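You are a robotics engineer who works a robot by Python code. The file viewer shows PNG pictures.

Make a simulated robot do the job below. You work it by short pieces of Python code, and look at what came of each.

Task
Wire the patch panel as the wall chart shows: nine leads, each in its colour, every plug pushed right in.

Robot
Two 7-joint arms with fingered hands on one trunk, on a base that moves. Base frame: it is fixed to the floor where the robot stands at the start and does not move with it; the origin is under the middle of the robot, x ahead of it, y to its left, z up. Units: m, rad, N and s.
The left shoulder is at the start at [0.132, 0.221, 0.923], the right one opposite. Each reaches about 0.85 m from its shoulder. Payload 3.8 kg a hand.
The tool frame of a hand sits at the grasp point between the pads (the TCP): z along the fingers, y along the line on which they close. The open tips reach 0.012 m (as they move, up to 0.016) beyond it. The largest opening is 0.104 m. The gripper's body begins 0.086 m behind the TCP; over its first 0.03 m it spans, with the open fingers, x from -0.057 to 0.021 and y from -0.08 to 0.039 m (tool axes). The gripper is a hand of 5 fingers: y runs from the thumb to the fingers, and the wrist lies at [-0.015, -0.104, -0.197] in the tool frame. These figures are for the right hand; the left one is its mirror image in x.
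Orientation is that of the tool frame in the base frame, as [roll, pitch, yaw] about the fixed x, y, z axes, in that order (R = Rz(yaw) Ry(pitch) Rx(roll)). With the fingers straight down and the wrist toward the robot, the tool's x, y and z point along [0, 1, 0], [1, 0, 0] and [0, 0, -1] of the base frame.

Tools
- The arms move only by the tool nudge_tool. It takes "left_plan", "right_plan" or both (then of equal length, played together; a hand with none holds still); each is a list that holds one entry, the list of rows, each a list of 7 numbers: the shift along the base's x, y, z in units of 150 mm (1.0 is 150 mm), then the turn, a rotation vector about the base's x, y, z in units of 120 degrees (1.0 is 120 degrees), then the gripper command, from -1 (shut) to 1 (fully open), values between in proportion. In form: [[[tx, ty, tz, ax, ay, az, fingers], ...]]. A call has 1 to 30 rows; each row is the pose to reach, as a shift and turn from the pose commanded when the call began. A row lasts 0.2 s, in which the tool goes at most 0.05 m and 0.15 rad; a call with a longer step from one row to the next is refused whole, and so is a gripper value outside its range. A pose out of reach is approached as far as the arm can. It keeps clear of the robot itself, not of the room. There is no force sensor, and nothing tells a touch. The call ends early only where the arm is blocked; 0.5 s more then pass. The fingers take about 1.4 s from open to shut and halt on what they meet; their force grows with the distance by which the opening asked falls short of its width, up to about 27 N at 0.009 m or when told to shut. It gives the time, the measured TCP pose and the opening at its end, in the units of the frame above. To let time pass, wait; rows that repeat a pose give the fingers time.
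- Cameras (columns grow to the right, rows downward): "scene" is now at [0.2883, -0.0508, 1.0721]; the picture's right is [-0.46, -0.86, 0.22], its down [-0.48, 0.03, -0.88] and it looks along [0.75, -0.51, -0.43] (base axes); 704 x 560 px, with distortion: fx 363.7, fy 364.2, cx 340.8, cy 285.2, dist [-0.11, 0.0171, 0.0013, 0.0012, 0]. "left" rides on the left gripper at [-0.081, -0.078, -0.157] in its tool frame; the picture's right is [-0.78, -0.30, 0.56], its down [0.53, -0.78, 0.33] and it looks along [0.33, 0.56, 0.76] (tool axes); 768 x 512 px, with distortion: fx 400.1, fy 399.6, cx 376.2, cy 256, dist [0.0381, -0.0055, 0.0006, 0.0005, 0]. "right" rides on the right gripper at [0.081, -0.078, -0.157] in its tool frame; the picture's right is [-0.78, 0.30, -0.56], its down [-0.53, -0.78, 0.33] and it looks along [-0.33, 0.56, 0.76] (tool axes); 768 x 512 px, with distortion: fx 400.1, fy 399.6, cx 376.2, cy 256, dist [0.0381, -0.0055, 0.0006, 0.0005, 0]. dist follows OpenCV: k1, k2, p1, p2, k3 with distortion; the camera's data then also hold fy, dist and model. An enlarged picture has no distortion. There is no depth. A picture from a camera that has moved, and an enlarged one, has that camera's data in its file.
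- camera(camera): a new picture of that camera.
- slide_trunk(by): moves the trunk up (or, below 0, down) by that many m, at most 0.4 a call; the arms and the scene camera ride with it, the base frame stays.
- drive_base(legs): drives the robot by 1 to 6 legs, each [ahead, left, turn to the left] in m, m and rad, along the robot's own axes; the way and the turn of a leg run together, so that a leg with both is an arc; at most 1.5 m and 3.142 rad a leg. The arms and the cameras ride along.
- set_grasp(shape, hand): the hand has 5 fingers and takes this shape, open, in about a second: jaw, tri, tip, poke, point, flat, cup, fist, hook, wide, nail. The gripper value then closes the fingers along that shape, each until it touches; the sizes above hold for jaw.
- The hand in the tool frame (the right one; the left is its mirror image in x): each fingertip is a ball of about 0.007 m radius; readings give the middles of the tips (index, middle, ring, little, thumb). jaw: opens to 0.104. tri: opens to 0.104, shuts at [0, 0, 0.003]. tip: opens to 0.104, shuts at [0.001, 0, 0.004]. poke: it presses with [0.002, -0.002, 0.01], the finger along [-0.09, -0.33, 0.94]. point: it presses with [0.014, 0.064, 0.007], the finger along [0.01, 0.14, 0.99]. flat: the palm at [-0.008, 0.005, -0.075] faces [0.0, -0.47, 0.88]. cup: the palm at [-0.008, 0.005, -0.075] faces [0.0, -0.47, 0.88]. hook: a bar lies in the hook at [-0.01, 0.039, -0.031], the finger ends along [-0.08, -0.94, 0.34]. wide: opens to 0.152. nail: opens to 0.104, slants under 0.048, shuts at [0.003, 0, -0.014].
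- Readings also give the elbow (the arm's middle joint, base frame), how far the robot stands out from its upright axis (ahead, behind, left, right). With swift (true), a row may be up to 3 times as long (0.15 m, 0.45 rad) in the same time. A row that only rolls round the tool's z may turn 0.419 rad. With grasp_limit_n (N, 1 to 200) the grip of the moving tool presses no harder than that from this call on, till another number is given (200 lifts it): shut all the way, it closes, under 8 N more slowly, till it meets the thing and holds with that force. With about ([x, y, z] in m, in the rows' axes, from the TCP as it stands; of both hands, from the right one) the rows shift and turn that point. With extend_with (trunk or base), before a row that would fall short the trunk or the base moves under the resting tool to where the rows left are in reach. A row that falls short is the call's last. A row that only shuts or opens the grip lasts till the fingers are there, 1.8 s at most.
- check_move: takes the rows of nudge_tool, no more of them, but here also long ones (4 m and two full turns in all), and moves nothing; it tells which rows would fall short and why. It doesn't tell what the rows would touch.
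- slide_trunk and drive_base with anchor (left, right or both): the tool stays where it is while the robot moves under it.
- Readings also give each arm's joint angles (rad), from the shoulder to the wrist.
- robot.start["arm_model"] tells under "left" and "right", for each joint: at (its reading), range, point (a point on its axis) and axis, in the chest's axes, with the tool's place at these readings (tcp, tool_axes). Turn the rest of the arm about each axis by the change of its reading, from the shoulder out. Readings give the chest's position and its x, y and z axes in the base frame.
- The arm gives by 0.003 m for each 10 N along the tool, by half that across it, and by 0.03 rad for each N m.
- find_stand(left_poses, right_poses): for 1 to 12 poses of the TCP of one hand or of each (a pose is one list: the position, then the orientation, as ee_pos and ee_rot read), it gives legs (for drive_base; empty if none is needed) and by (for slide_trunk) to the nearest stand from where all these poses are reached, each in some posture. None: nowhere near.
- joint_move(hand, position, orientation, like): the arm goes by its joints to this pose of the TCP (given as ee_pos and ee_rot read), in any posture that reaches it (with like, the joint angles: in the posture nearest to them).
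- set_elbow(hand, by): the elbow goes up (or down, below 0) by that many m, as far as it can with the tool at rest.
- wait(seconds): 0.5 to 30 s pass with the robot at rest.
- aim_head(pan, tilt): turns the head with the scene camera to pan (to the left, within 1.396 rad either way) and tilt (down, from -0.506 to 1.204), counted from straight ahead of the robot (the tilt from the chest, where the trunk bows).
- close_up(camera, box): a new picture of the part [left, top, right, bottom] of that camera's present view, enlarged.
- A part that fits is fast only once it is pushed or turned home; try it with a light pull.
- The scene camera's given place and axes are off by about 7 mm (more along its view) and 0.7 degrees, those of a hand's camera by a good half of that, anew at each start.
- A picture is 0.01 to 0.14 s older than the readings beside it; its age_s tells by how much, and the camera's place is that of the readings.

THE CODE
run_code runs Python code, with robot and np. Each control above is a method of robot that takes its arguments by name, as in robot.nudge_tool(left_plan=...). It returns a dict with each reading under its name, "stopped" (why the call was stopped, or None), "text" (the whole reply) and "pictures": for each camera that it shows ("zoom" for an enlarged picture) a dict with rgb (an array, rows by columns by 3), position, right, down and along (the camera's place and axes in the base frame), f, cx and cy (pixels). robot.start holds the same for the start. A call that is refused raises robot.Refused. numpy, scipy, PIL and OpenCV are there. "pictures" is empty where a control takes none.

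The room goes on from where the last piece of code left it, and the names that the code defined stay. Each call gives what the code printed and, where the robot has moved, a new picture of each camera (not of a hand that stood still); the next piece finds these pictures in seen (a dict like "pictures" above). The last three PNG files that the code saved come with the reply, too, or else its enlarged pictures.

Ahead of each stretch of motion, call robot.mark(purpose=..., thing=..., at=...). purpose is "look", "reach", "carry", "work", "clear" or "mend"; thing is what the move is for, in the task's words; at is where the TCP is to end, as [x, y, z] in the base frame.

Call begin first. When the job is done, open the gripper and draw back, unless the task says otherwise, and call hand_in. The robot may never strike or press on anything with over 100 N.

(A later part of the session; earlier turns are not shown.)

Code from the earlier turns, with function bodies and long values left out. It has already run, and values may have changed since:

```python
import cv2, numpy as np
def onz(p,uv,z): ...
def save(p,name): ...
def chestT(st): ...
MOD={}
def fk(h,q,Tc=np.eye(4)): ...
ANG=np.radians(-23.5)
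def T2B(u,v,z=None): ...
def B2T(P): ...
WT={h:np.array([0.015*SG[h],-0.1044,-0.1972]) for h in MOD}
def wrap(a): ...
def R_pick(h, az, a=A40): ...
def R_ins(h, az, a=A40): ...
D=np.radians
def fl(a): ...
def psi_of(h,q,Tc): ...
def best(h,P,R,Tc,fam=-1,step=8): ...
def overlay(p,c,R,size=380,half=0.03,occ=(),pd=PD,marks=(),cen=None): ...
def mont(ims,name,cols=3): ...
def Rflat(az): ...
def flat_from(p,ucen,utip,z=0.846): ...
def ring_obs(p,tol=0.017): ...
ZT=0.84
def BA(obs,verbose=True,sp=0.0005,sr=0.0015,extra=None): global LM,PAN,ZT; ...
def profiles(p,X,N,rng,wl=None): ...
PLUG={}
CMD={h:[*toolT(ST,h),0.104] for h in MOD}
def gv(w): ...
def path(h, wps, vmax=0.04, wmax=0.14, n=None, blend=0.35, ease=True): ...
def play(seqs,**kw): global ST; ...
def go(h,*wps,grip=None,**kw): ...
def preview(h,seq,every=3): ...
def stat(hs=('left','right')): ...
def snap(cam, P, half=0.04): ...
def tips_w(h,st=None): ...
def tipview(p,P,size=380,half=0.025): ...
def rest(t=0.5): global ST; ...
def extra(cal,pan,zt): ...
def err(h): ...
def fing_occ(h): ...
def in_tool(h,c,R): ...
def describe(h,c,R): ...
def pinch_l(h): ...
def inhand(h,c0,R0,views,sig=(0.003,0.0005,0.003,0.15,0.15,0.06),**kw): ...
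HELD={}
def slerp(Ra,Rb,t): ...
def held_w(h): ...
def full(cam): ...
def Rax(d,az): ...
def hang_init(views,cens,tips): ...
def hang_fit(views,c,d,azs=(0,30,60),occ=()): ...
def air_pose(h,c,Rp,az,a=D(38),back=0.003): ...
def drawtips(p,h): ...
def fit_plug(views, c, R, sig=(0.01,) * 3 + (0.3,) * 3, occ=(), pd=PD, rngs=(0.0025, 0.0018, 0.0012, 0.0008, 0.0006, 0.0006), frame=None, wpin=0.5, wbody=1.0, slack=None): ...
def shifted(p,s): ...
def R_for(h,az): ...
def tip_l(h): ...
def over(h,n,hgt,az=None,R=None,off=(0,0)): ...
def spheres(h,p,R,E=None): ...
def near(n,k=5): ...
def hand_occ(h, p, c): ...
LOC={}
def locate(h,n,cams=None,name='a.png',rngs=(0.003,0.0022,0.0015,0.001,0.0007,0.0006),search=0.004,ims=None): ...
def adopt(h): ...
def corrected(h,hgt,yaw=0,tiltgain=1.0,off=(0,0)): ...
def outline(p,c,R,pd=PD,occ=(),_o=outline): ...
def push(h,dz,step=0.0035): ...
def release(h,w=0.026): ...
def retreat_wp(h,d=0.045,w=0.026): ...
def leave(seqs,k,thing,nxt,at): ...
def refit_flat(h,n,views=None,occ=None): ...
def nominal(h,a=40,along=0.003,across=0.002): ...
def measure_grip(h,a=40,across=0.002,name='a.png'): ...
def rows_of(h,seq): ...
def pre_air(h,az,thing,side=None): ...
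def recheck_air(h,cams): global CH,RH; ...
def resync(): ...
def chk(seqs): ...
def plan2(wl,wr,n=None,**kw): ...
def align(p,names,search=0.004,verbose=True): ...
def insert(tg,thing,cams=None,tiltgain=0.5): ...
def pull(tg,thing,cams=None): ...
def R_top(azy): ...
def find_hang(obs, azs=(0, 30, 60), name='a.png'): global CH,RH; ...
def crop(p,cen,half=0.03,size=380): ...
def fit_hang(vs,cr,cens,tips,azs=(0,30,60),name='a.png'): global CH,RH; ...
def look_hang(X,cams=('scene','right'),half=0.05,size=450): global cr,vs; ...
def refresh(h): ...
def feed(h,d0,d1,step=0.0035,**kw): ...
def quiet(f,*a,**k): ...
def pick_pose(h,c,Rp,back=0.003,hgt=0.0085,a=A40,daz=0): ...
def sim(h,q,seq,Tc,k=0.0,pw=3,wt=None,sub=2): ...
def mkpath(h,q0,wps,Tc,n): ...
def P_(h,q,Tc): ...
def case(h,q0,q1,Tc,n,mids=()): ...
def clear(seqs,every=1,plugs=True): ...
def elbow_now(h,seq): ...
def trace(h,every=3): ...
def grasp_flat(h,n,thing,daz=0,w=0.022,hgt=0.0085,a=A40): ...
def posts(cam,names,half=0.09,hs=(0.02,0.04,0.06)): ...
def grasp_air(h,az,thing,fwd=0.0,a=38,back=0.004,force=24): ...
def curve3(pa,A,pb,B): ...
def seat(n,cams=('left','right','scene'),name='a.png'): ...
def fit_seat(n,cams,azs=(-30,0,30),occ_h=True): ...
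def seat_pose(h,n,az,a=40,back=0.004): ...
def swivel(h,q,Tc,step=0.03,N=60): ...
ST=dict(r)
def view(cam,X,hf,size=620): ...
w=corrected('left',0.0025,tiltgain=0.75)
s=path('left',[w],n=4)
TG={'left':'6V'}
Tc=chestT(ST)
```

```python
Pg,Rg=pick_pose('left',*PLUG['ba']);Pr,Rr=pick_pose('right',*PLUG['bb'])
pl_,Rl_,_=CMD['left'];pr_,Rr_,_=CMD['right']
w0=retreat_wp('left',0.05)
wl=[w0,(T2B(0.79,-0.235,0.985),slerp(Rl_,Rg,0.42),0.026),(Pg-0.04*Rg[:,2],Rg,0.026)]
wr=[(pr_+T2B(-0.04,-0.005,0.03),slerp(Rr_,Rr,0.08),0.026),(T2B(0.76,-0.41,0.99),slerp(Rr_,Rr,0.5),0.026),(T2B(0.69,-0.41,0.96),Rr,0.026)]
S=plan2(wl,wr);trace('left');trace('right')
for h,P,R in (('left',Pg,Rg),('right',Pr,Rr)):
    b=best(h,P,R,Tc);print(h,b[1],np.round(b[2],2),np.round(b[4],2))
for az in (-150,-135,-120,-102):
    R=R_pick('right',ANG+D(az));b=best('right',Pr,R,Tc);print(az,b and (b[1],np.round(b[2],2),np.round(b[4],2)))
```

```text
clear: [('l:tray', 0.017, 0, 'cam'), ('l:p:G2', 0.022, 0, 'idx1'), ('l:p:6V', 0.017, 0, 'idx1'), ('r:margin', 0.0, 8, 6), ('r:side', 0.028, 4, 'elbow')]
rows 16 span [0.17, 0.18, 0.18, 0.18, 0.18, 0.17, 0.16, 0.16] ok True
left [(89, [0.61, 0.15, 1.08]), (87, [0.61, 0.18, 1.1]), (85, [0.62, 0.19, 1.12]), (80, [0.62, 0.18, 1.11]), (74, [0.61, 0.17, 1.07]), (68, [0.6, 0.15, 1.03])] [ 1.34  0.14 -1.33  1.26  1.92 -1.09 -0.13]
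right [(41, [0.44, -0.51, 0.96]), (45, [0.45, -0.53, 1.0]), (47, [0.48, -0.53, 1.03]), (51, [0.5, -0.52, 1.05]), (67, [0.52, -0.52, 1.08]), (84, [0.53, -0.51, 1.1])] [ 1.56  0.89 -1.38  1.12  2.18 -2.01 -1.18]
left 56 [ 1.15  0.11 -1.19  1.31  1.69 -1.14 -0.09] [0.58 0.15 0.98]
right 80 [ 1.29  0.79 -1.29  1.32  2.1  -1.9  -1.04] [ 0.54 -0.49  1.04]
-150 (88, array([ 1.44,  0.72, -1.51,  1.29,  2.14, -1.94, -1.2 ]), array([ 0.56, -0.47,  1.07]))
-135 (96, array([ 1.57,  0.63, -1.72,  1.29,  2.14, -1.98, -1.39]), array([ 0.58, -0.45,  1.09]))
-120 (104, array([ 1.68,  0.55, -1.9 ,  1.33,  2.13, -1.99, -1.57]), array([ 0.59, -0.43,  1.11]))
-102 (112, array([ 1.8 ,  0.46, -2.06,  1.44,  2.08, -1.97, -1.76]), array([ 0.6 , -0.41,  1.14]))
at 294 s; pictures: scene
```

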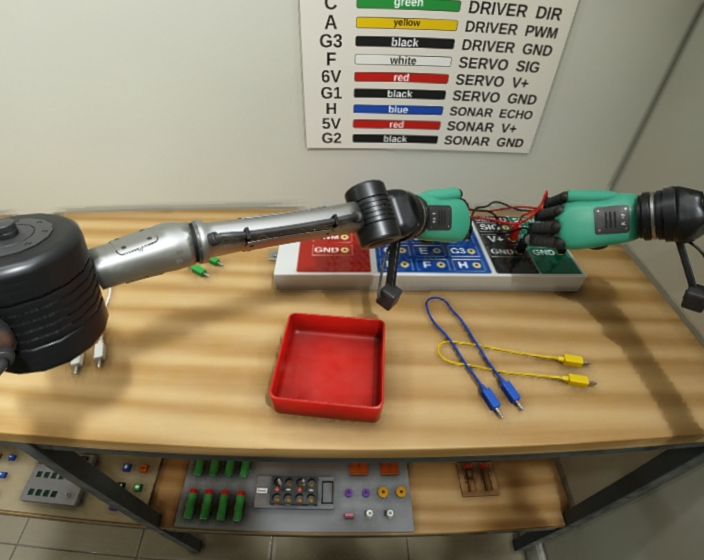

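```python
for a_ in (40,37):
  Pr,Rr=pick_pose('right',*PLUG['bb'],a=D(a_))
  for dz in (0,0.05,0.1):
    T2=Tc.copy();T2[2,3]+=dz
    for P in (Pr,Pr-0.035*Rr[:,2]):
        b=best('right',P,Rr,T2);print(a_,dz,b and (b[1],np.round(b[2],2),np.round(b[4],2)))
Pr,Rr=pick_pose('right',*PLUG['bb'])
wl=[w0,(T2B(0.80,-0.20,0.99),slerp(Rl_,Rg,0.42),0.026),(T2B(0.70,-0.135,0.97),Rg,0.026)]
wr=[(pr_+T2B(-0.045,0.0,0.02),slerp(Rr_,Rr,0.08),0.026),(T2B(0.745,-0.35,0.94),slerp(Rr_,Rr,0.5),0.026),(Pr-0.035*Rr[:,2],Rr,0.026)]
S=plan2(wl,wr);trace('left');trace('right');print(np.round([q[5] for q in clear.Q['right']],2))
```

```text
40 0 (80, array([ 1.29,  0.79, -1.29,  1.32,  2.1 , -1.9 , -1.04]), array([ 0.54, -0.49,  1.04]))
40 0 (80, array([ 1.38,  0.73, -1.31,  1.23,  2.13, -1.94, -1.03]), array([ 0.55, -0.47,  1.06]))
40 0.05 (80, array([ 1.21,  0.73, -1.29,  1.23,  2.02, -1.86, -1.13]), array([ 0.54, -0.47,  1.07]))
40 0.05 (80, array([ 1.3 ,  0.68, -1.31,  1.15,  2.06, -1.91, -1.12]), array([ 0.55, -0.46,  1.09]))
40 0.1 (80, array([ 1.15,  0.66, -1.29,  1.1 ,  1.95, -1.83, -1.23]), array([ 0.54, -0.46,  1.1 ]))
40 0.1 (80, array([ 1.23,  0.62, -1.32,  1.03,  1.98, -1.87, -1.22]), array([ 0.55, -0.45,  1.12]))
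37 0 (80, array([ 1.29,  0.82, -1.28,  1.37,  2.09, -1.86, -1.06]), array([ 0.53, -0.49,  1.05]))
37 0 (80, array([ 1.38,  0.76, -1.31,  1.29,  2.13, -1.91, -1.04]), array([ 0.55, -0.48,  1.06]))
37 0.05 (80, array([ 1.21,  0.77, -1.28,  1.28,  2.01, -1.82, -1.14]), array([ 0.53, -0.48,  1.08]))
37 0.05 (80, array([ 1.29,  0.72, -1.3 ,  1.22,  2.05, -1.87, -1.13]), array([ 0.55, -0.47,  1.09]))
37 0.1 (80, array([ 1.14,  0.7 , -1.28,  1.16,  1.94, -1.79, -1.24]), array([ 0.53, -0.47,  1.11]))
37 0.1 (80, array([ 1.22,  0.66, -1.31,  1.11,  1.98, -1.83, -1.22]), array([ 0.55, -0.46,  1.12]))
clear: [('l:tray', 0.017, 0, 'cam'), ('l:p:G2', 0.022, 0, 'idx1'), ('l:p:6V', 0.017, 0, 'idx1'), ('r:margin', 0.0, 11, 6), ('r:side', 0.031, 3, 'elbow')]
rows 16 span [0.17, 0.17, 0.17, 0.16, 0.17, 0.17, 0.17, 0.18] ok True
left [(89, [0.61, 0.15, 1.08]), (87, [0.61, 0.19, 1.1]), (86, [0.61, 0.21, 1.12]), (81, [0.61, 0.23, 1.12]), (76, [0.6, 0.24, 1.1]), (74, [0.59, 0.26, 1.07])] [ 1.46  0.5  -1.27  1.52  2.11 -1.23 -0.13]
right [(41, [0.44, -0.51, 0.96]), (47, [0.44, -0.53, 0.99]), (49, [0.47, -0.52, 1.0]), (50, [0.5, -0.5, 1.0]), (54, [0.52, -0.48, 1.01]), (65, [0.55, -0.46, 1.02])] [ 1.19  0.66 -0.98  1.23  1.94 -2.01 -0.96]
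[-1.33 -1.4  -1.47 -1.54 -1.62 -1.69 -1.76 -1.83 -1.89 -1.94 -2.   -2.01 -2.01 -2.01 -2.01 -2.01]
at 294 s; pictures: scene
```

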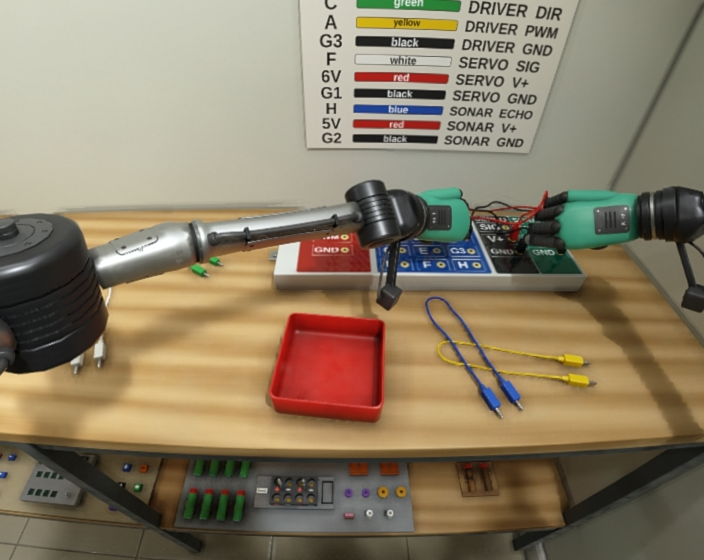

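```python
robot.mark(purpose='clear',thing='red lead at 6V',at=fl(w0[0]))
k=4
if play({'left':release('left')}) and play({h:s[:k] for h,s in S.items()}):
    robot.mark(purpose='reach',thing='blue lead',at=fl(Pr))
    play({h:s[k:] for h,s in S.items()})
rest();stat()
mont(refit_flat('right','bb',views=[snap('right',PLUG['bb'][0],0.035)]),'a.png')
save(snap('scene',T2B(0.94,-0.35,0.93),0.13),'b.png')
```

```text
left tcp [ 0.6998 -0.1345  0.9728] err [-0.   0.5  2.8] [ 1.  4. -1.] gap 0.0289 tips [-0.0012, 0.0192, 0.0029] [-0.0005, -0.0201, 0.0037] q [ 1.51  0.52 -1.33  1.52  2.16 -1.2  -0.14] E [0.589 0.263 1.081]
right tcp [ 0.6903 -0.2892  0.886 ] err [ 0.1  1.5 -0.3] [-2.  0.  3.] gap 0.0268 tips [-0.0004, 0.0203, 0.0044] [0.0, -0.0206, 0.0034] q [ 1.3   0.71 -1.18  1.25  2.06 -1.99 -0.99] E [ 0.548 -0.47   1.045]
bb [ 0.6624 -0.2996  0.8551] moved [-2.1  0.3  0. ] az -159.8 [0.85]
at 301 s; pictures: scene, right, left, a.png, b.png
```

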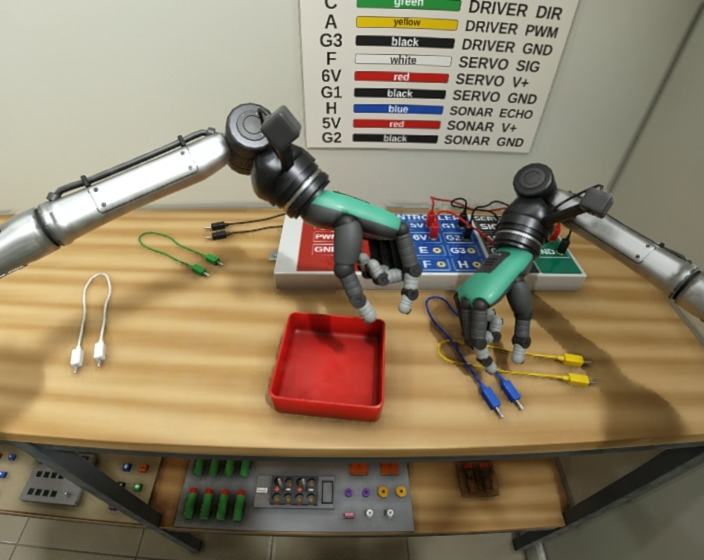

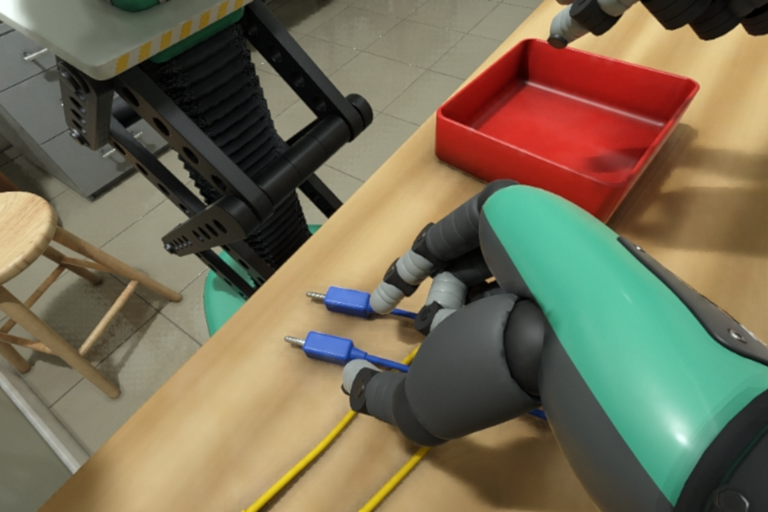

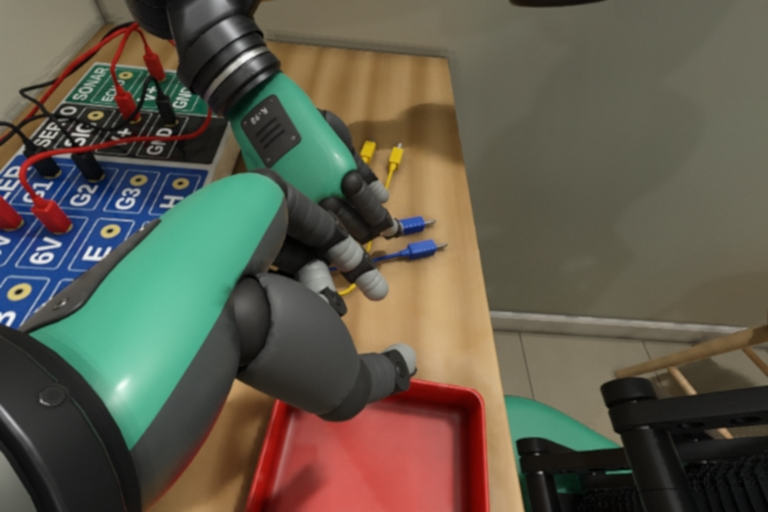

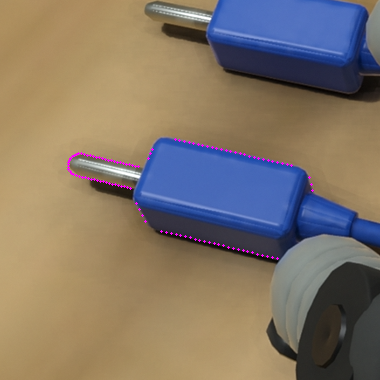

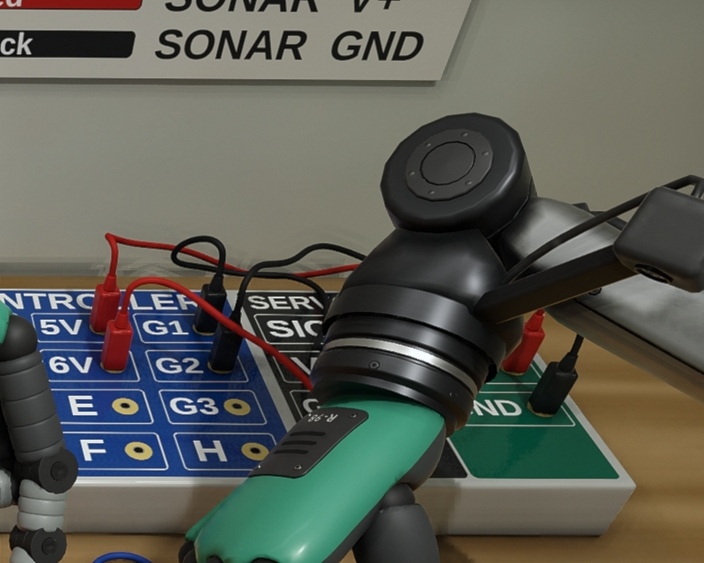

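```python
quiet(refit_flat,'right','ba',views=[snap('right',PLUG['ba'][0],0.035)])
grasp_flat('right','bb','blue lead',w=0.019)
```

```text
ba [ 0.6531 -0.2707  0.8551] moved [-2.3  0.6 -0. ] az -159.0 [0.88]
right tcp [ 0.6649 -0.2973  0.8604] err [-2.1  2.   0.8] [-3.  1.  1.] gap 0.0072 tips [0.002, 0.009, 0.0042] [0.0019, -0.0121, 0.0015] q [ 1.29  0.78 -1.27  1.34  2.08 -1.92 -1.04] E [ 0.537 -0.486  1.04 ]
in tool c [ 0.5 -1.3  5.6] a 40.6 side -2.2 roll -1.3 tip [21.  -2.3 23.1]
 inl [0.92] pinch [ 2.  -1.6  2.8] along 0.7 across 3.0
at 303 s; pictures: scene, right, a.png
```

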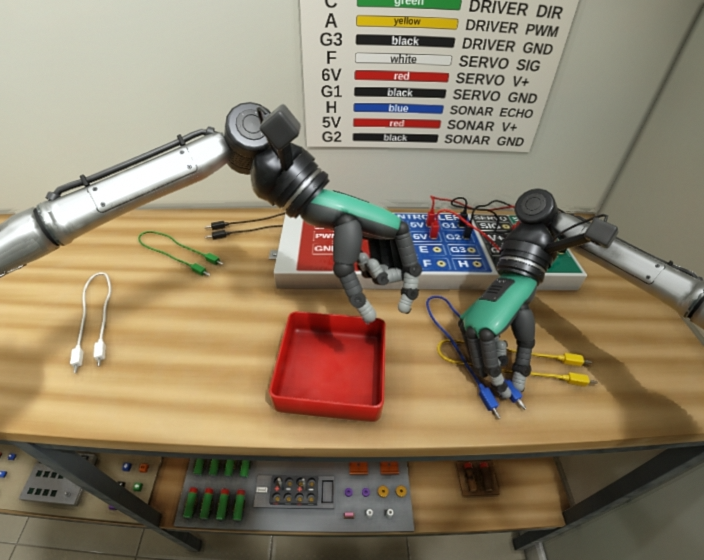

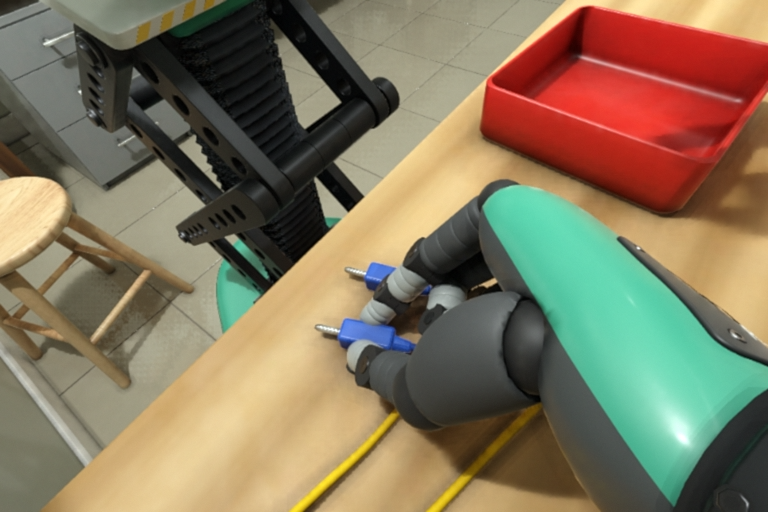

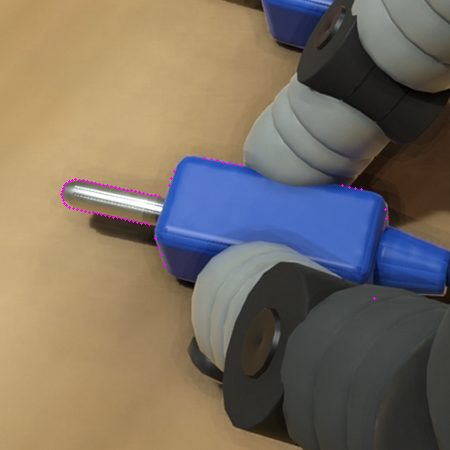

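```python
pr_,Rr_,_=CMD['right'];pl_,Rl_,_=CMD['left'];Ri=R_for('right',-6)
Pg,Rg=pick_pose('left',*PLUG['ba'],daz=-8)
wr=[(pr_+T2B(0.008,-0.006,0.035),slerp(Rr_,Ri,0.05),0.0,0.02),(T2B(0.735,-0.405,0.97),slerp(Rr_,Ri,0.45),0.0,0.025)]
wl=[(pl_+T2B(0,-0.005,0),Rl_,0.026,0.003),(Pg-0.055*Rg[:,2]+T2B(0,0.005,0),Rg,0.026,0.025)]
S=plan2(wl,wr);trace('right')
if plan2.ok:
    robot.mark(purpose='carry',thing='blue lead',at=fl(wr[-1][0]));play(S);rest(0.8);stat()
save(snap('scene',T2B(0.72,-0.31,ZT),0.13),'a.png')
```

```text
clear: [('r:margin', 0.085, 0, 6), ('r:table', 0.02, 0, 'little'), ('r:side', -0.009, 8, 'elbow')]
rows 9 span [0.19, 0.17, 0.16, 0.16, 0.17] ok True
right [(78, [0.52, -0.51, 1.06]), (77, [0.49, -0.55, 1.09]), (77, [0.45, -0.57, 1.1])] [ 1.39  1.22 -1.03  1.59  2.02 -1.66 -1.29]
left tcp [ 0.6926 -0.256   0.9032] err [-1.2  0.8  1.9] [ 4.  4. -1.] gap 0.0289 tips [-0.0012, 0.0192, 0.0029] [-0.0005, -0.0201, 0.0037] q [ 1.43  0.1  -1.4   1.14  2.08 -1.16 -0.27] E [0.607 0.142 1.049]
right tcp [ 0.7334 -0.404   0.9702] err [-1.   1.6  0.2] [-2.  2.  3.] gap 0.006 tips [0.0004, 0.0086, 0.0038] [0.0016, -0.0135, 0.0036] q [ 1.36  1.22 -0.99  1.6   2.   -1.67 -1.29] E [ 0.45  -0.564  1.102]
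at 306 s; pictures: scene, right, left, a.png
```

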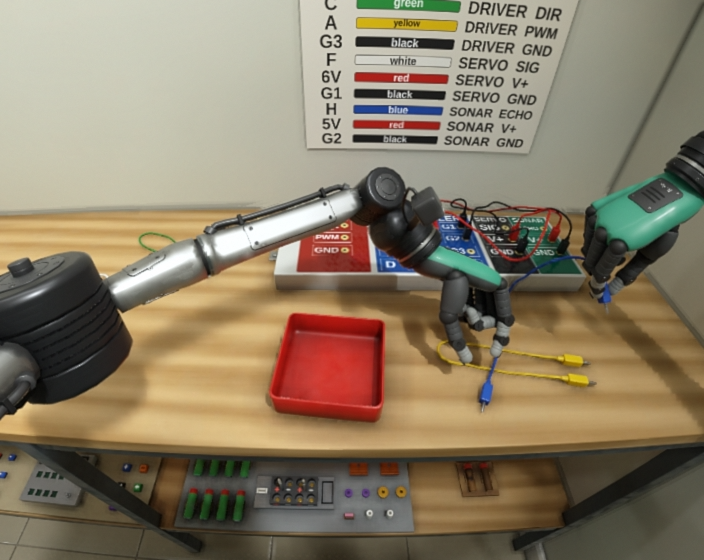

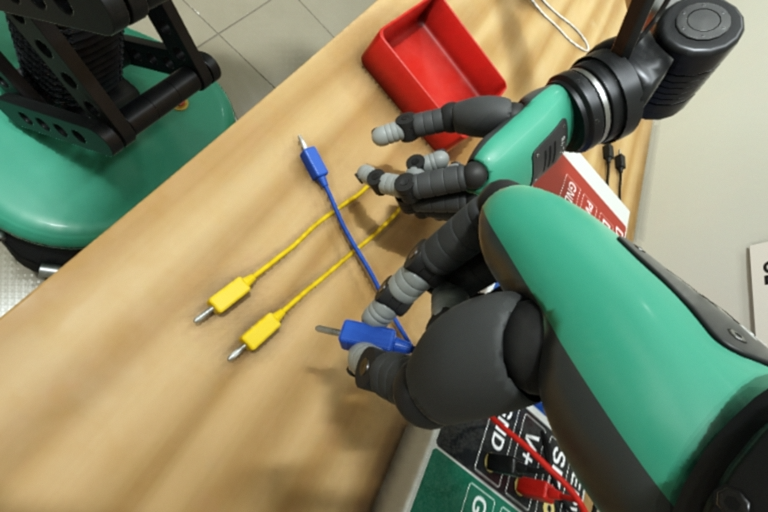

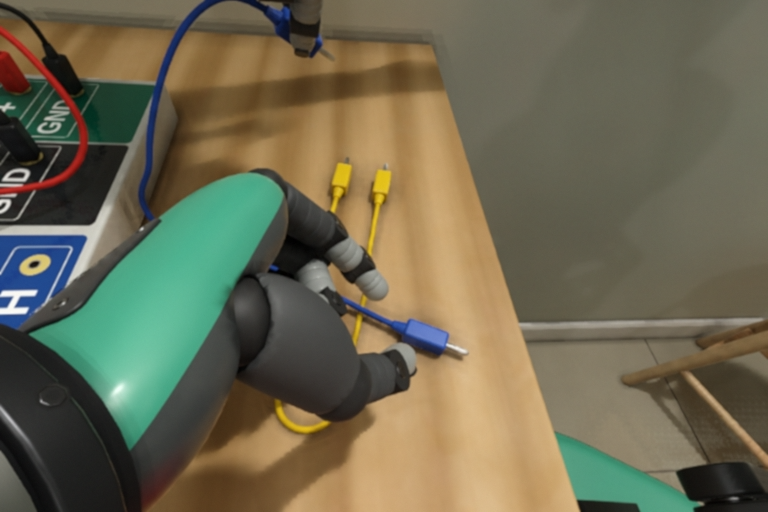

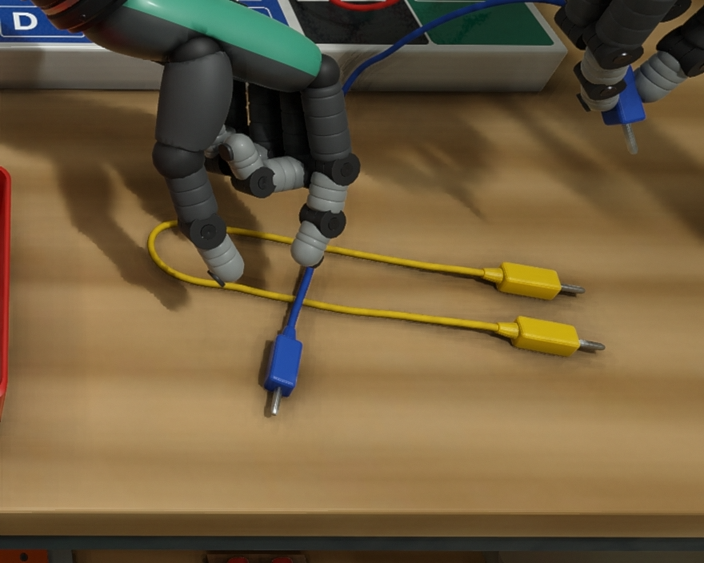

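```python
def plan2(wl,wr,n=None,**kw):
    a=path('left',wl,**kw);b=path('right',wr,**kw);n=n or max(len(a),len(b));S={'left':path('left',wl,n=n,**kw),'right':path('right',wr,n=n,**kw)}
    c=clear(S,1);plan2.ok=chk(S) and c
    print('rows',n,'span',[round(float(np.linalg.norm(a[0]-b[0])),2) for a,b in zip(S['left'],S['right'])][::2],'ok',plan2.ok);return S
Tc=chestT(ST)
for q in swivel('right',ST['right_joint angles'],Tc)[::5]:
    print(round(np.degrees(psi_of('right',q,Tc))),np.round(B2T(fk('right',q,Tc)[2][3]),3),np.round(q,2))
pl=full('left');c=onz(pl,(426,337),ZT+0.006) if True else None
print(B2T(c))
```

```text
111 [ 0.441 -0.555  1.225] [ 2.57  1.11 -2.54  1.6   2.49 -1.34 -1.55]
104 [ 0.44  -0.563  1.202] [ 2.43  1.18 -2.33  1.6   2.38 -1.4  -1.48]
99 [ 0.44  -0.567  1.182] [ 2.26  1.23 -2.11  1.6   2.3  -1.44 -1.44]
94 [ 0.441 -0.57   1.165] [ 2.08  1.25 -1.88  1.6   2.24 -1.49 -1.4 ]
89 [ 0.442 -0.571  1.15 ] [ 1.9   1.26 -1.66  1.6   2.18 -1.53 -1.37]
85 [ 0.443 -0.57   1.135] [ 1.72  1.26 -1.43  1.6   2.12 -1.57 -1.34]
81 [ 0.445 -0.569  1.12 ] [ 1.53  1.25 -1.21  1.6   2.07 -1.62 -1.31]
75 [ 0.449 -0.566  1.099] [ 1.32  1.21 -0.94  1.6   1.99 -1.68 -1.28]
68 [ 0.454 -0.56   1.078] [ 1.16  1.15 -0.72  1.6   1.91 -1.75 -1.25]
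60 [ 0.461 -0.55   1.053] [ 1.02  1.07 -0.51  1.6   1.82 -1.84 -1.23]
50 [ 0.471 -0.533  1.025] [ 0.93  0.95 -0.31  1.6   1.7  -1.96 -1.2 ]
[ 0.6596 -0.2688  0.8551]
at 306 s; pictures: none, as the robot has not moved
```

```python
PLUG['ba']=flat_from(pl,(426,337),(468,353),ZT+0.006)
mont(refit_flat('left','ba'),'b.png')
Pg,Rg=pick_pose('left',*PLUG['ba']);s=path('left',[(Pg-0.02*Rg[:,2],Rg,0.024),(Pg,Rg,0.022)],vmax=0.014);print(clear({'left':s}),chk({'left':s}),len(s))
```

```text
ba [ 0.6603 -0.2691  0.8551] moved [ 0.6 -0.2  0. ] az 154.5 [0.86]
clear: [('l:margin', 0.0, 3, 2), ('l:reach', -0.034, 5, ''), ('l:table', 0.009, 7, 'little'), ('h:', 0.049, 5, 'palm/idx1')]
left hand would fall short: row 5, 6, 7, 8 (row 5: joint 2 at its end (1 is at the shoulder); short by 0.007 m and 0.122 rad; the last pose is in reach with the trunk moved by -0.2 m; with extend_with the robot looks for a place from which the rows are in reach)
left fingertips at the last pose, as now bent (base frame): [[0.485, -0.526, 0.858], [0.528, -0.54, 0.891], [0.543, -0.552, 0.887], [0.552, -0.561, 0.884], [0.516, -0.5, 0.858]]
False False 8
at 306 s; pictures: scene, b.png
```

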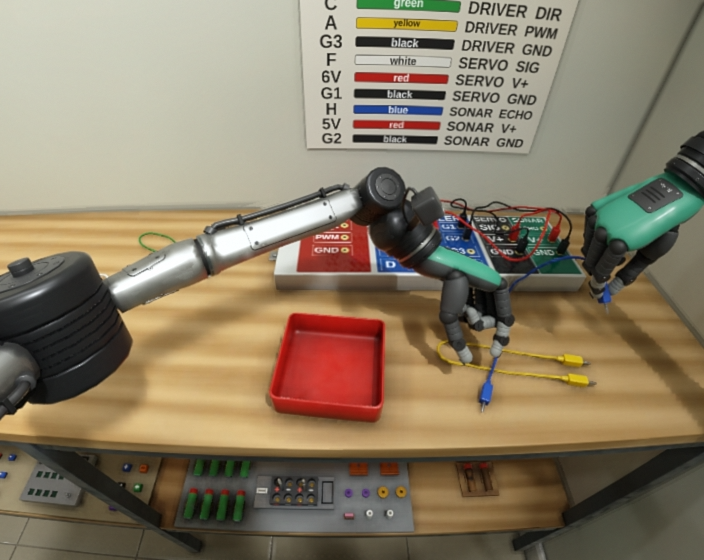

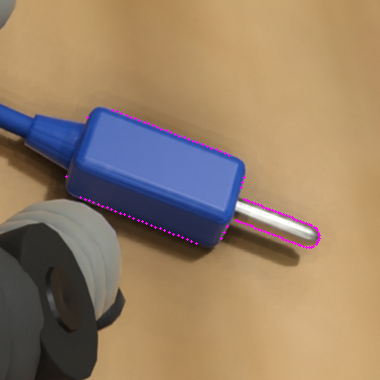

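```python
for dz in (0,-0.06,-0.12):
  T2=Tc.copy();T2[2,3]+=dz;o=[]
  for a_ in (40,36):
    for daz in (0,5,10,15,20):
        P,R=pick_pose('left',*PLUG['ba'],daz=daz,a=D(a_));b=best('left',P,R,T2,step=6);o.append((a_,daz,b and (b[1],round(b[3],2),round(b[5],3),round(b[2][1],2))))
  b=best('right',CMD['right'][0],CMD['right'][1],T2);print(dz,o,'\n   right',b and (b[1],np.round(b[2],2),np.round(b[4],2)))
for daz in (8,12,15,18,22):
    Pg,Rg=pick_pose('left',*PLUG['ba'],daz=daz);s=path('left',[(Pg-0.02*Rg[:,2],Rg,0.024),(Pg,Rg,0.022)],vmax=0.014);print(daz,clear({'left':s}),chk({'left':s}),np.round(clear.Q['left'][-1],2))
```

```text
0 [(40, 0, None), (40, 5, None), (40, 10, None), (40, 15, (56, np.float64(0.09), np.float64(0.612), np.float64(-0.31))), (40, 20, (56, np.float64(0.19), np.float64(0.599), np.float64(-0.21))), (36, 0, None), (36, 5, None), (36, 10, (56, np.float64(0.06), np.float64(0.614), np.float64(-0.34))), (36, 15, (56, np.float64(0.16), np.float64(0.601), np.float64(-0.24))), (36, 20, (56, np.float64(0.24), np.float64(0.588), np.float64(-0.16)))] 
   right (80, array([ 1.5 ,  1.24, -1.18,  1.59,  2.06, -1.62, -1.32]), array([ 0.45, -0.57,  1.12]))
-0.06 [(40, 0, None), (40, 5, None), (40, 10, (56, np.float64(0.03), np.float64(0.615), np.float64(-0.37))), (40, 15, (62, np.float64(0.16), np.float64(0.602), np.float64(-0.24))), (40, 20, (62, np.float64(0.24), np.float64(0.589), np.float64(-0.16))), (36, 0, None), (36, 5, (62, np.float64(0.01), np.float64(0.617), np.float64(-0.39))), (36, 10, (62, np.float64(0.12), np.float64(0.605), np.float64(-0.28))), (36, 15, (62, np.float64(0.21), np.float64(0.592), np.float64(-0.19))), (36, 20, (62, np.float64(0.28), np.float64(0.579), np.float64(-0.12)))] 
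   right (72, array([ 1.52,  1.18, -1.  ,  1.55,  2.05, -1.78, -1.22]), array([ 0.46, -0.56,  1.06]))
-0.12 [(40, 0, None), (40, 5, None), (40, 10, (62, np.float64(0.07), np.float64(0.611), np.float64(-0.33))), (40, 15, (62, np.float64(0.17), np.float64(0.598), np.float64(-0.23))), (40, 20, (62, np.float64(0.25), np.float64(0.585), np.float64(-0.15))), (36, 0, None), (36, 5, (62, np.float64(0.03), np.float64(0.613), np.float64(-0.37))), (36, 10, (62, np.float64(0.13), np.float64(0.601), np.float64(-0.27))), (36, 15, (62, np.float64(0.21), np.float64(0.589), np.float64(-0.19))), (36, 20, (62, np.float64(0.28), np.float64(0.575), np.float64(-0.12)))] 
   right (72, array([ 1.79,  1.15, -1.17,  1.46,  2.13, -1.85, -1.18]), array([ 0.47, -0.56,  1.03]))
clear: [('l:margin', 0.0, 3, 2), ('l:reach', -0.014, 4, ''), ('l:table', 0.009, 6, 'little')]
left hand would fall short: row 5, 6, 7 (row 5: joint 2 at its end (1 is at the shoulder); short by 0.008 m and 0.087 rad; the last pose is in reach with the trunk moved by -0.15 m; with extend_with the robot looks for a place from which the rows are in reach)
left fingertips at the last pose, as now bent (base frame): [[0.487, -0.528, 0.858], [0.532, -0.536, 0.891], [0.549, -0.546, 0.887], [0.559, -0.553, 0.884], [0.514, -0.498, 0.858]]
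8 False False [ 1.47 -0.4  -1.37  0.05  2.06 -1.73 -1.02]
clear: [('l:margin', 0.0, 3, 2), ('l:reach', -0.004, 3, ''), ('l:table', 0.009, 5, 'little')]
12 False True [ 1.42 -0.39 -1.38  0.38  2.08 -1.61 -0.85]
clear: [('l:margin', 0.08, 3, 2), ('l:reach', 0.004, 3, ''), ('l:table', 0.009, 5, 'little')]
15 True True [ 1.4  -0.29 -1.38  0.56  2.08 -1.54 -0.75]
clear: [('l:margin', 0.164, 3, 2), ('l:reach', 0.013, 3, ''), ('l:table', 0.009, 4, 'little')]
18 True True [ 1.39 -0.22 -1.39  0.68  2.08 -1.47 -0.67]
clear: [('l:reach', 0.023, 2, ''), ('l:table', 0.009, 4, 'little')]
22 True True [ 1.37 -0.14 -1.39  0.8   2.08 -1.39 -0.59]
at 306 s; pictures: scene
```

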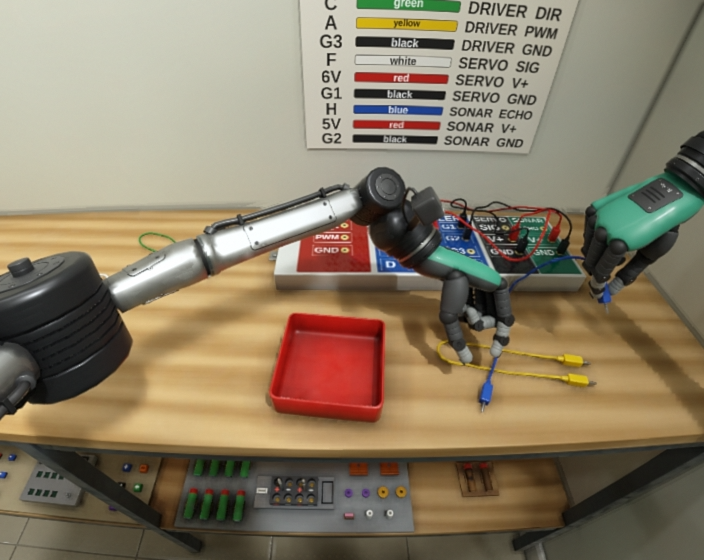

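```python
Pg,Rg=pick_pose('left',*PLUG['ba'],daz=14,a=D(39));Pc=Pg-err('left')*[0.5,0.5,0.3]
s=path('left',[(Pc-0.02*Rg[:,2],Rg,0.026,0.02),(Pc,Rg,0.024)],vmax=0.012)
if clear({'left':s}) and chk({'left':s}):
    robot.mark(purpose='reach',thing='blue lead',at=fl(Pg))
    play({'left':s+[(Pc,Rg,0.024),(Pc,Rg,0.0)]},grasp_limit_n=18);rest();stat(['left'])
    c0,R0_=nominal('left',39);z=snap('left',c0,0.028);c,R,occ=inhand('left',c0,R0_,[z],sig=(0.003,0.0005,0.003,0.15,0.15,0.08));mont([overlay(z,c,R,450,0.027,occ=occ)],'a.png')
```

```text
clear: [('l:margin', 0.069, 3, 2), ('l:reach', 0.003, 3, ''), ('l:table', 0.01, 5, 'little')]
left tcp [ 0.6675 -0.2711  0.861 ] err [0.4 0.2 2.3] [-2.  2.  1.] gap 0.0066 tips [-0.0003, 0.008, 0.0038] [-0.0021, -0.0135, 0.0037] q [ 1.44 -0.28 -1.47  0.57  2.17 -1.52 -0.77] E [0.587 0.032 1.06 ]
in tool c [ 0.1 -2.4  8.2] a 36.7 side 2.2 roll 1.5 tip [-21.5  -1.4  24.3]
 inl [0.52] pinch [-1.2 -2.8  3.8] along 1.6 across 4.4
at 309 s; pictures: scene, left, a.png
```

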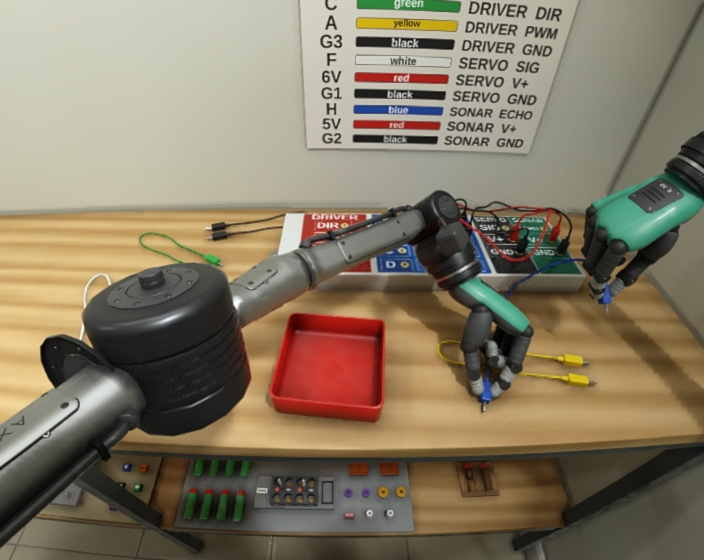

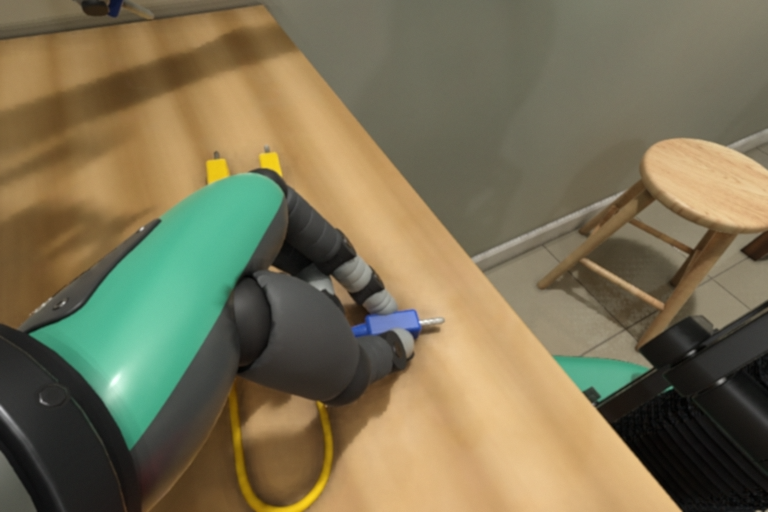

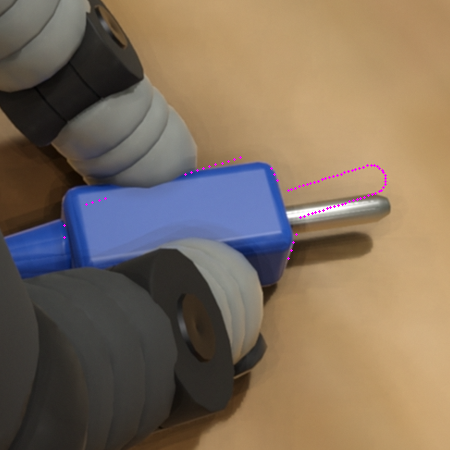

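```python
PLUG['ba']=(PLUG['ba'][0],Rflat(ANG+D(161)))
vv=[snap('left',PLUG['ba'][0],0.03),snap('scene',PLUG['ba'][0],0.03)]
mont(refit_flat('left','ba',views=vv[:1]),'a.png');describe('left',*PLUG['ba']);HELD['left']=in_tool('left',*PLUG['ba'])
save(vv[1],'b.png')
```

```text
ba [ 0.6632 -0.2684  0.8551] moved [ 3.   0.6 -0. ] az 158.9 [0.73]
in tool c [ 0.1 -1.8  7.5] a 39.0 side -9.6 roll 0.2 tip [-20.6  -6.3  24.3]
at 309 s; pictures: a.png, b.png
```

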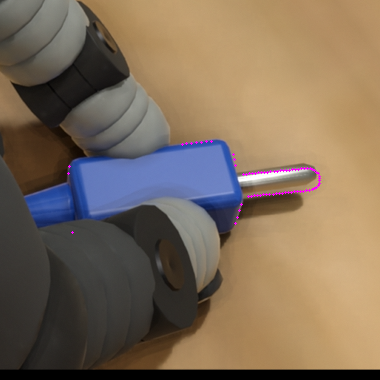

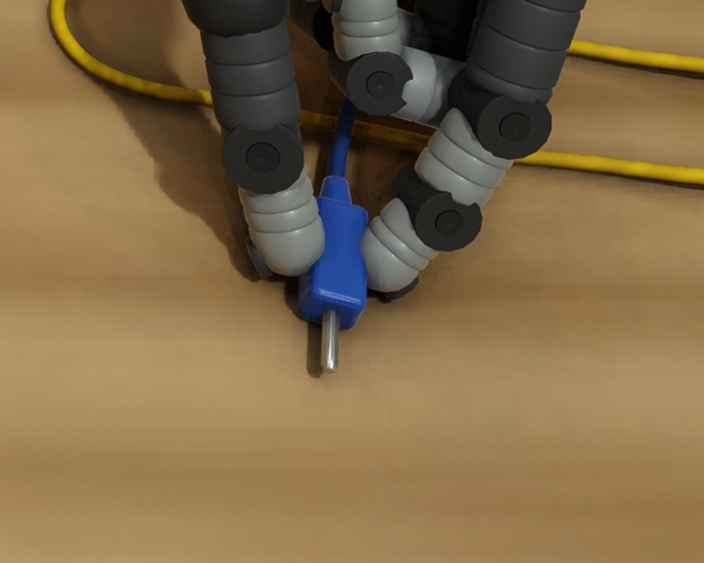

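```python
zS=snap('scene',T2B(0.95,-0.41,0.92),0.085);save(zS,'a.png')
save(full('right'),'b.png')
```

```text
at 309 s; pictures: a.png, b.png
```

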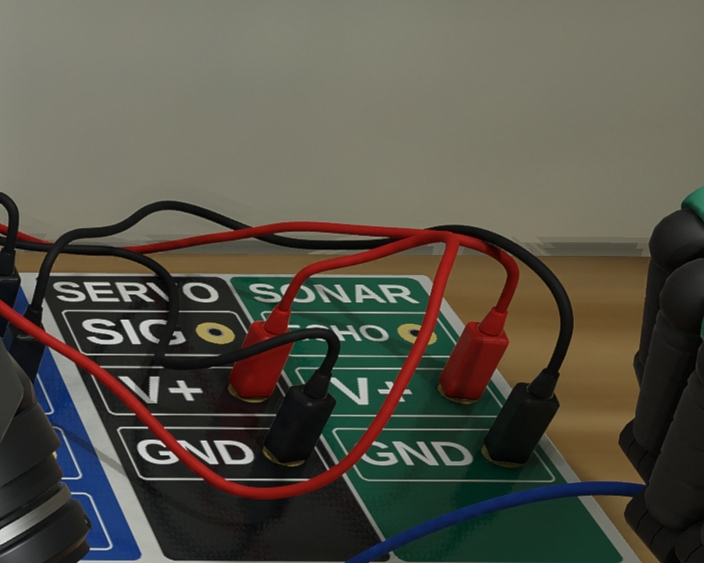

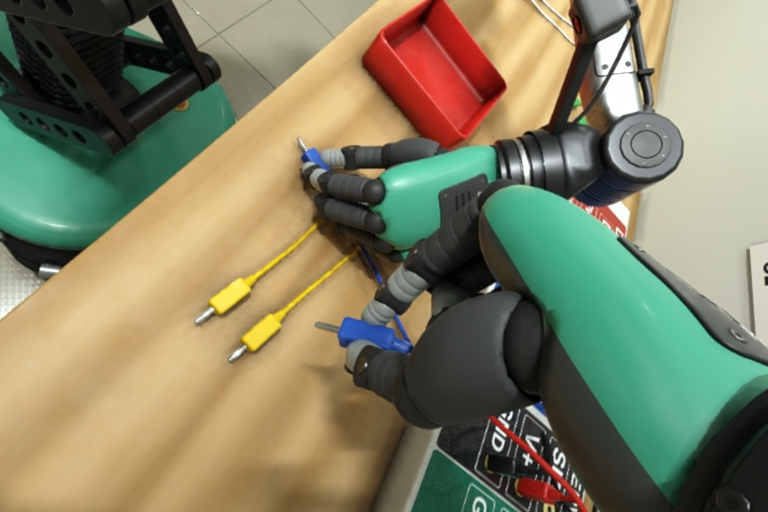

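```python
pr_,Rr_,_=CMD['right'];pl_,Rl_,_=CMD['left']
Rli=R_ins('left',ANG+D(0),D(39));Rri=R_ins('right',ANG+D(-6),D(40))
wl=[(pl_+T2B(0.005,0.004,0.04),slerp(Rl_,Rli,0.06),0.0,0.02),(T2B(0.74,-0.245,0.99),slerp(Rl_,Rli,0.55),0.0),(T2B(0.845,-0.27,1.02),Rli,0.0)]
wr=[(pr_+T2B(0.02,0.003,0.012),slerp(Rr_,Rri,0.08),0.0,0.01),(T2B(0.84,-0.41,1.02),slerp(Rr_,Rri,0.55),0.0,0.025),(T2B(0.93,-0.445,1.035),Rri,0.0,0.025)]
S=plan2(wl,wr);trace('right',2);trace('left')
```

```text
clear: [('l:margin', 0.148, 0, 2), ('l:reach', 0.012, 0, ''), ('l:table', 0.021, 0, 'little'), ('r:side', -0.007, 0, 'elbow')]
rows 14 span [0.18, 0.17, 0.18, 0.19, 0.19, 0.19, 0.19] ok False
right [(75, [0.45, -0.56, 1.1]), (74, [0.46, -0.56, 1.1]), (72, [0.45, -0.56, 1.1]), (71, [0.45, -0.56, 1.1]), (71, [0.45, -0.56, 1.1]), (70, [0.46, -0.56, 1.09]), (69, [0.46, -0.56, 1.09])] [ 1.26  1.15 -0.82  1.42  1.86 -0.96 -1.71]
left [(76, [0.6, 0.06, 1.07]), (80, [0.62, 0.12, 1.11]), (87, [0.62, 0.16, 1.15]), (93, [0.62, 0.16, 1.17]), (96, [0.62, 0.15, 1.16])] [ 1.84  0.14 -1.62  1.55  0.86 -0.78 -0.11]
at 309 s; pictures: scene
```

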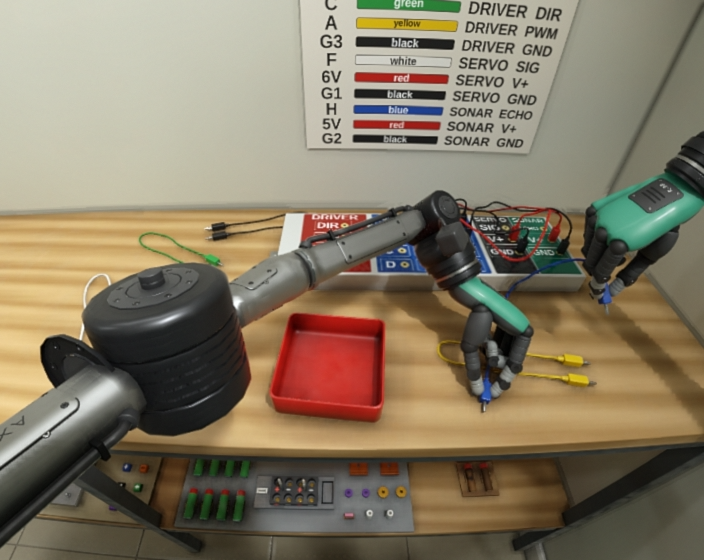

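```python
robot.mark(purpose='carry',thing='blue lead',at=fl(wr[-1][0]))
r=robot.set_elbow(hand='right',by=-0.065);ST=dict(r);print(r['stopped']);stat(['right'])
S=plan2(wl,wr);trace('right',2)
if plan2.ok: play(S);rest(1.0);stat()
```

```text
None
right tcp [ 0.7329 -0.4042  0.9706] err [-1.5  1.6  0.6] [-1.  2.  3.] gap 0.0054 tips [0.0008, 0.0092, 0.0052] [0.0007, -0.0115, 0.0034] q [ 0.99  1.04 -0.45  1.6   1.79 -1.87 -1.22] E [ 0.461 -0.546  1.046]
clear: [('l:margin', 0.148, 0, 2), ('l:reach', 0.012, 0, ''), ('l:table', 0.021, 0, 'little'), ('r:margin', 0.149, 0, 6), ('r:side', 0.013, 0, 'elbow')]
rows 14 span [0.18, 0.17, 0.18, 0.19, 0.19, 0.19, 0.19] ok True
right [(57, [0.47, -0.54, 1.05]), (56, [0.47, -0.54, 1.05]), (55, [0.47, -0.54, 1.05]), (53, [0.47, -0.54, 1.05]), (52, [0.47, -0.54, 1.05]), (50, [0.48, -0.54, 1.04]), (48, [0.48, -0.53, 1.03])] [ 1.    0.94 -0.32  1.42  1.56 -1.18 -1.67]
left tcp [ 0.8452 -0.2692  1.0193] err [ 0.5  0.6 -0.7] [ 1.  2. -0.] gap 0.0045 tips [-0.0026, 0.0078, 0.0045] [-0.0025, -0.0139, 0.0029] q [ 1.95  0.13 -1.73  1.56  0.91 -0.71 -0.03] E [0.615 0.155 1.19 ]
right tcp [ 0.9285 -0.4437  1.0345] err [-0.8  1.8 -0.5] [-3.  2. -6.] gap 0.0057 tips [0.0013, 0.0089, 0.0041] [0.0013, -0.0123, 0.0024] q [ 1.    0.94 -0.32  1.44  1.55 -1.18 -1.66] E [ 0.479 -0.528  1.032]
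at 316 s; pictures: scene, right, left
```

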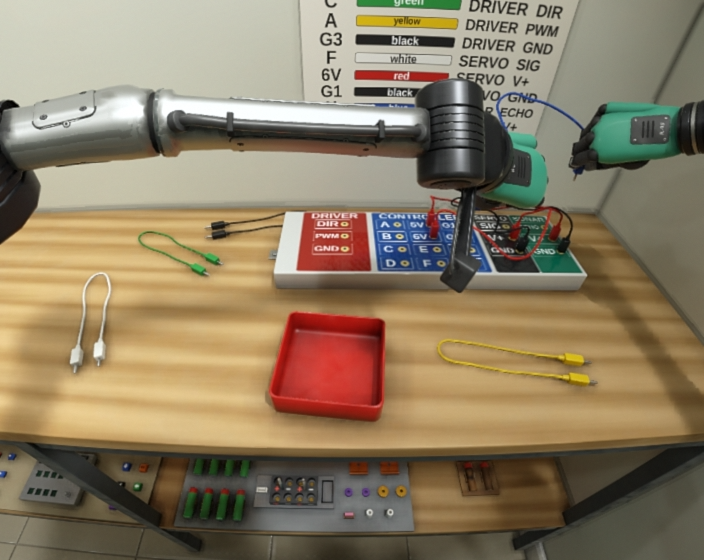

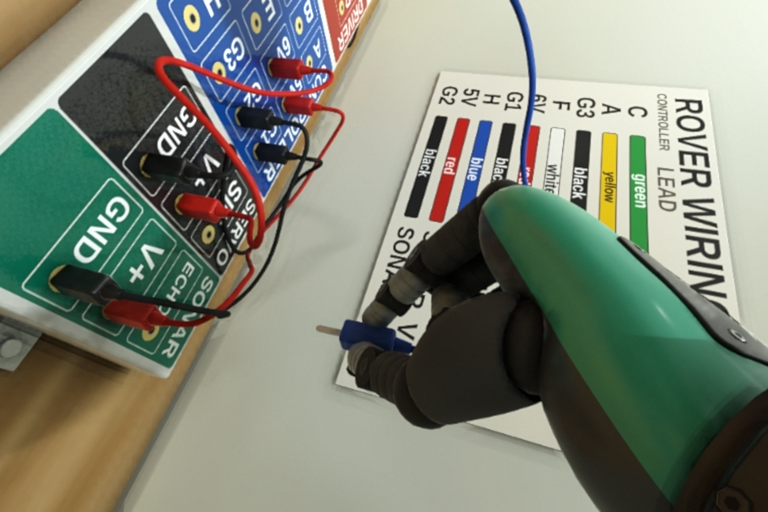

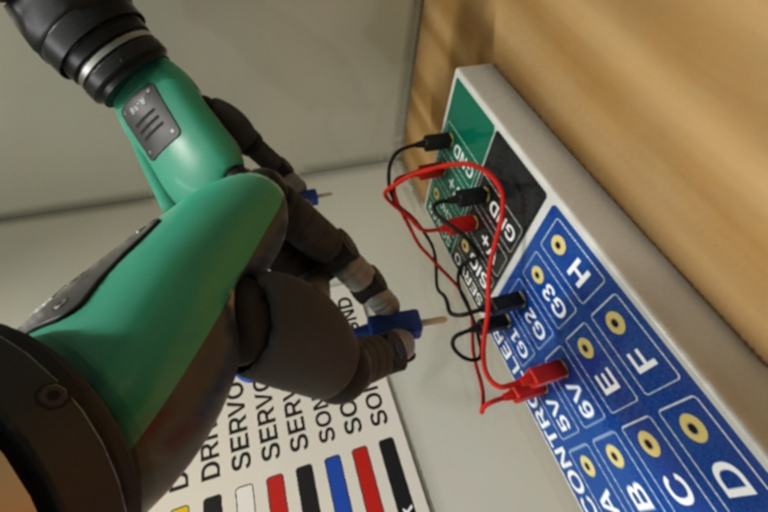

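```python
def refit_hand(h,cams,sig=(0.002,0.002,0.002,0.15,0.15,0.06)):
    c0,R0_=held_w(h);vv=[]
    for cam in cams:
        z=snap(cam,c0,0.03);z['occ']=hand_occ(h,z,c0);vv.append(z)
    c,R,inl=fit_plug(vv,c0,R0_,sig,rngs=(0.004,0.003,0.002,0.0012,0.0008,0.0006),wpin=0.7,slack=[0]+[0.002]*(len(vv)-1))
    describe(h,c,R);print(inl);HELD[h]=in_tool(h,c,R)
    return [overlay(shifted(v,fit_plug.shift.get(i,(0,0))),c,R,occ=v['occ']) for i,v in enumerate(vv)]
mont(refit_hand('left',['left'])+refit_hand('right',['right','scene']),'a.png')
zR,imR=posts('right',['ECHO'],0.07);zS,imS=posts('scene',['ECHO'],0.07);save(imR,'b.png');save(imS,'c.png')
```

```text
in tool c [ 0.3 -2.6  8. ] a 37.0 side -7.4 roll 1.4 tip [-21.1  -6.1  24.1]
[0.99]
in tool c [-1.8 -0.9  8.4] a 40.1 side -1.7 roll -1.6 tip [18.8 -1.7 25.7]
[0.95, 0.86]
at 316 s; pictures: a.png, b.png, c.png
```

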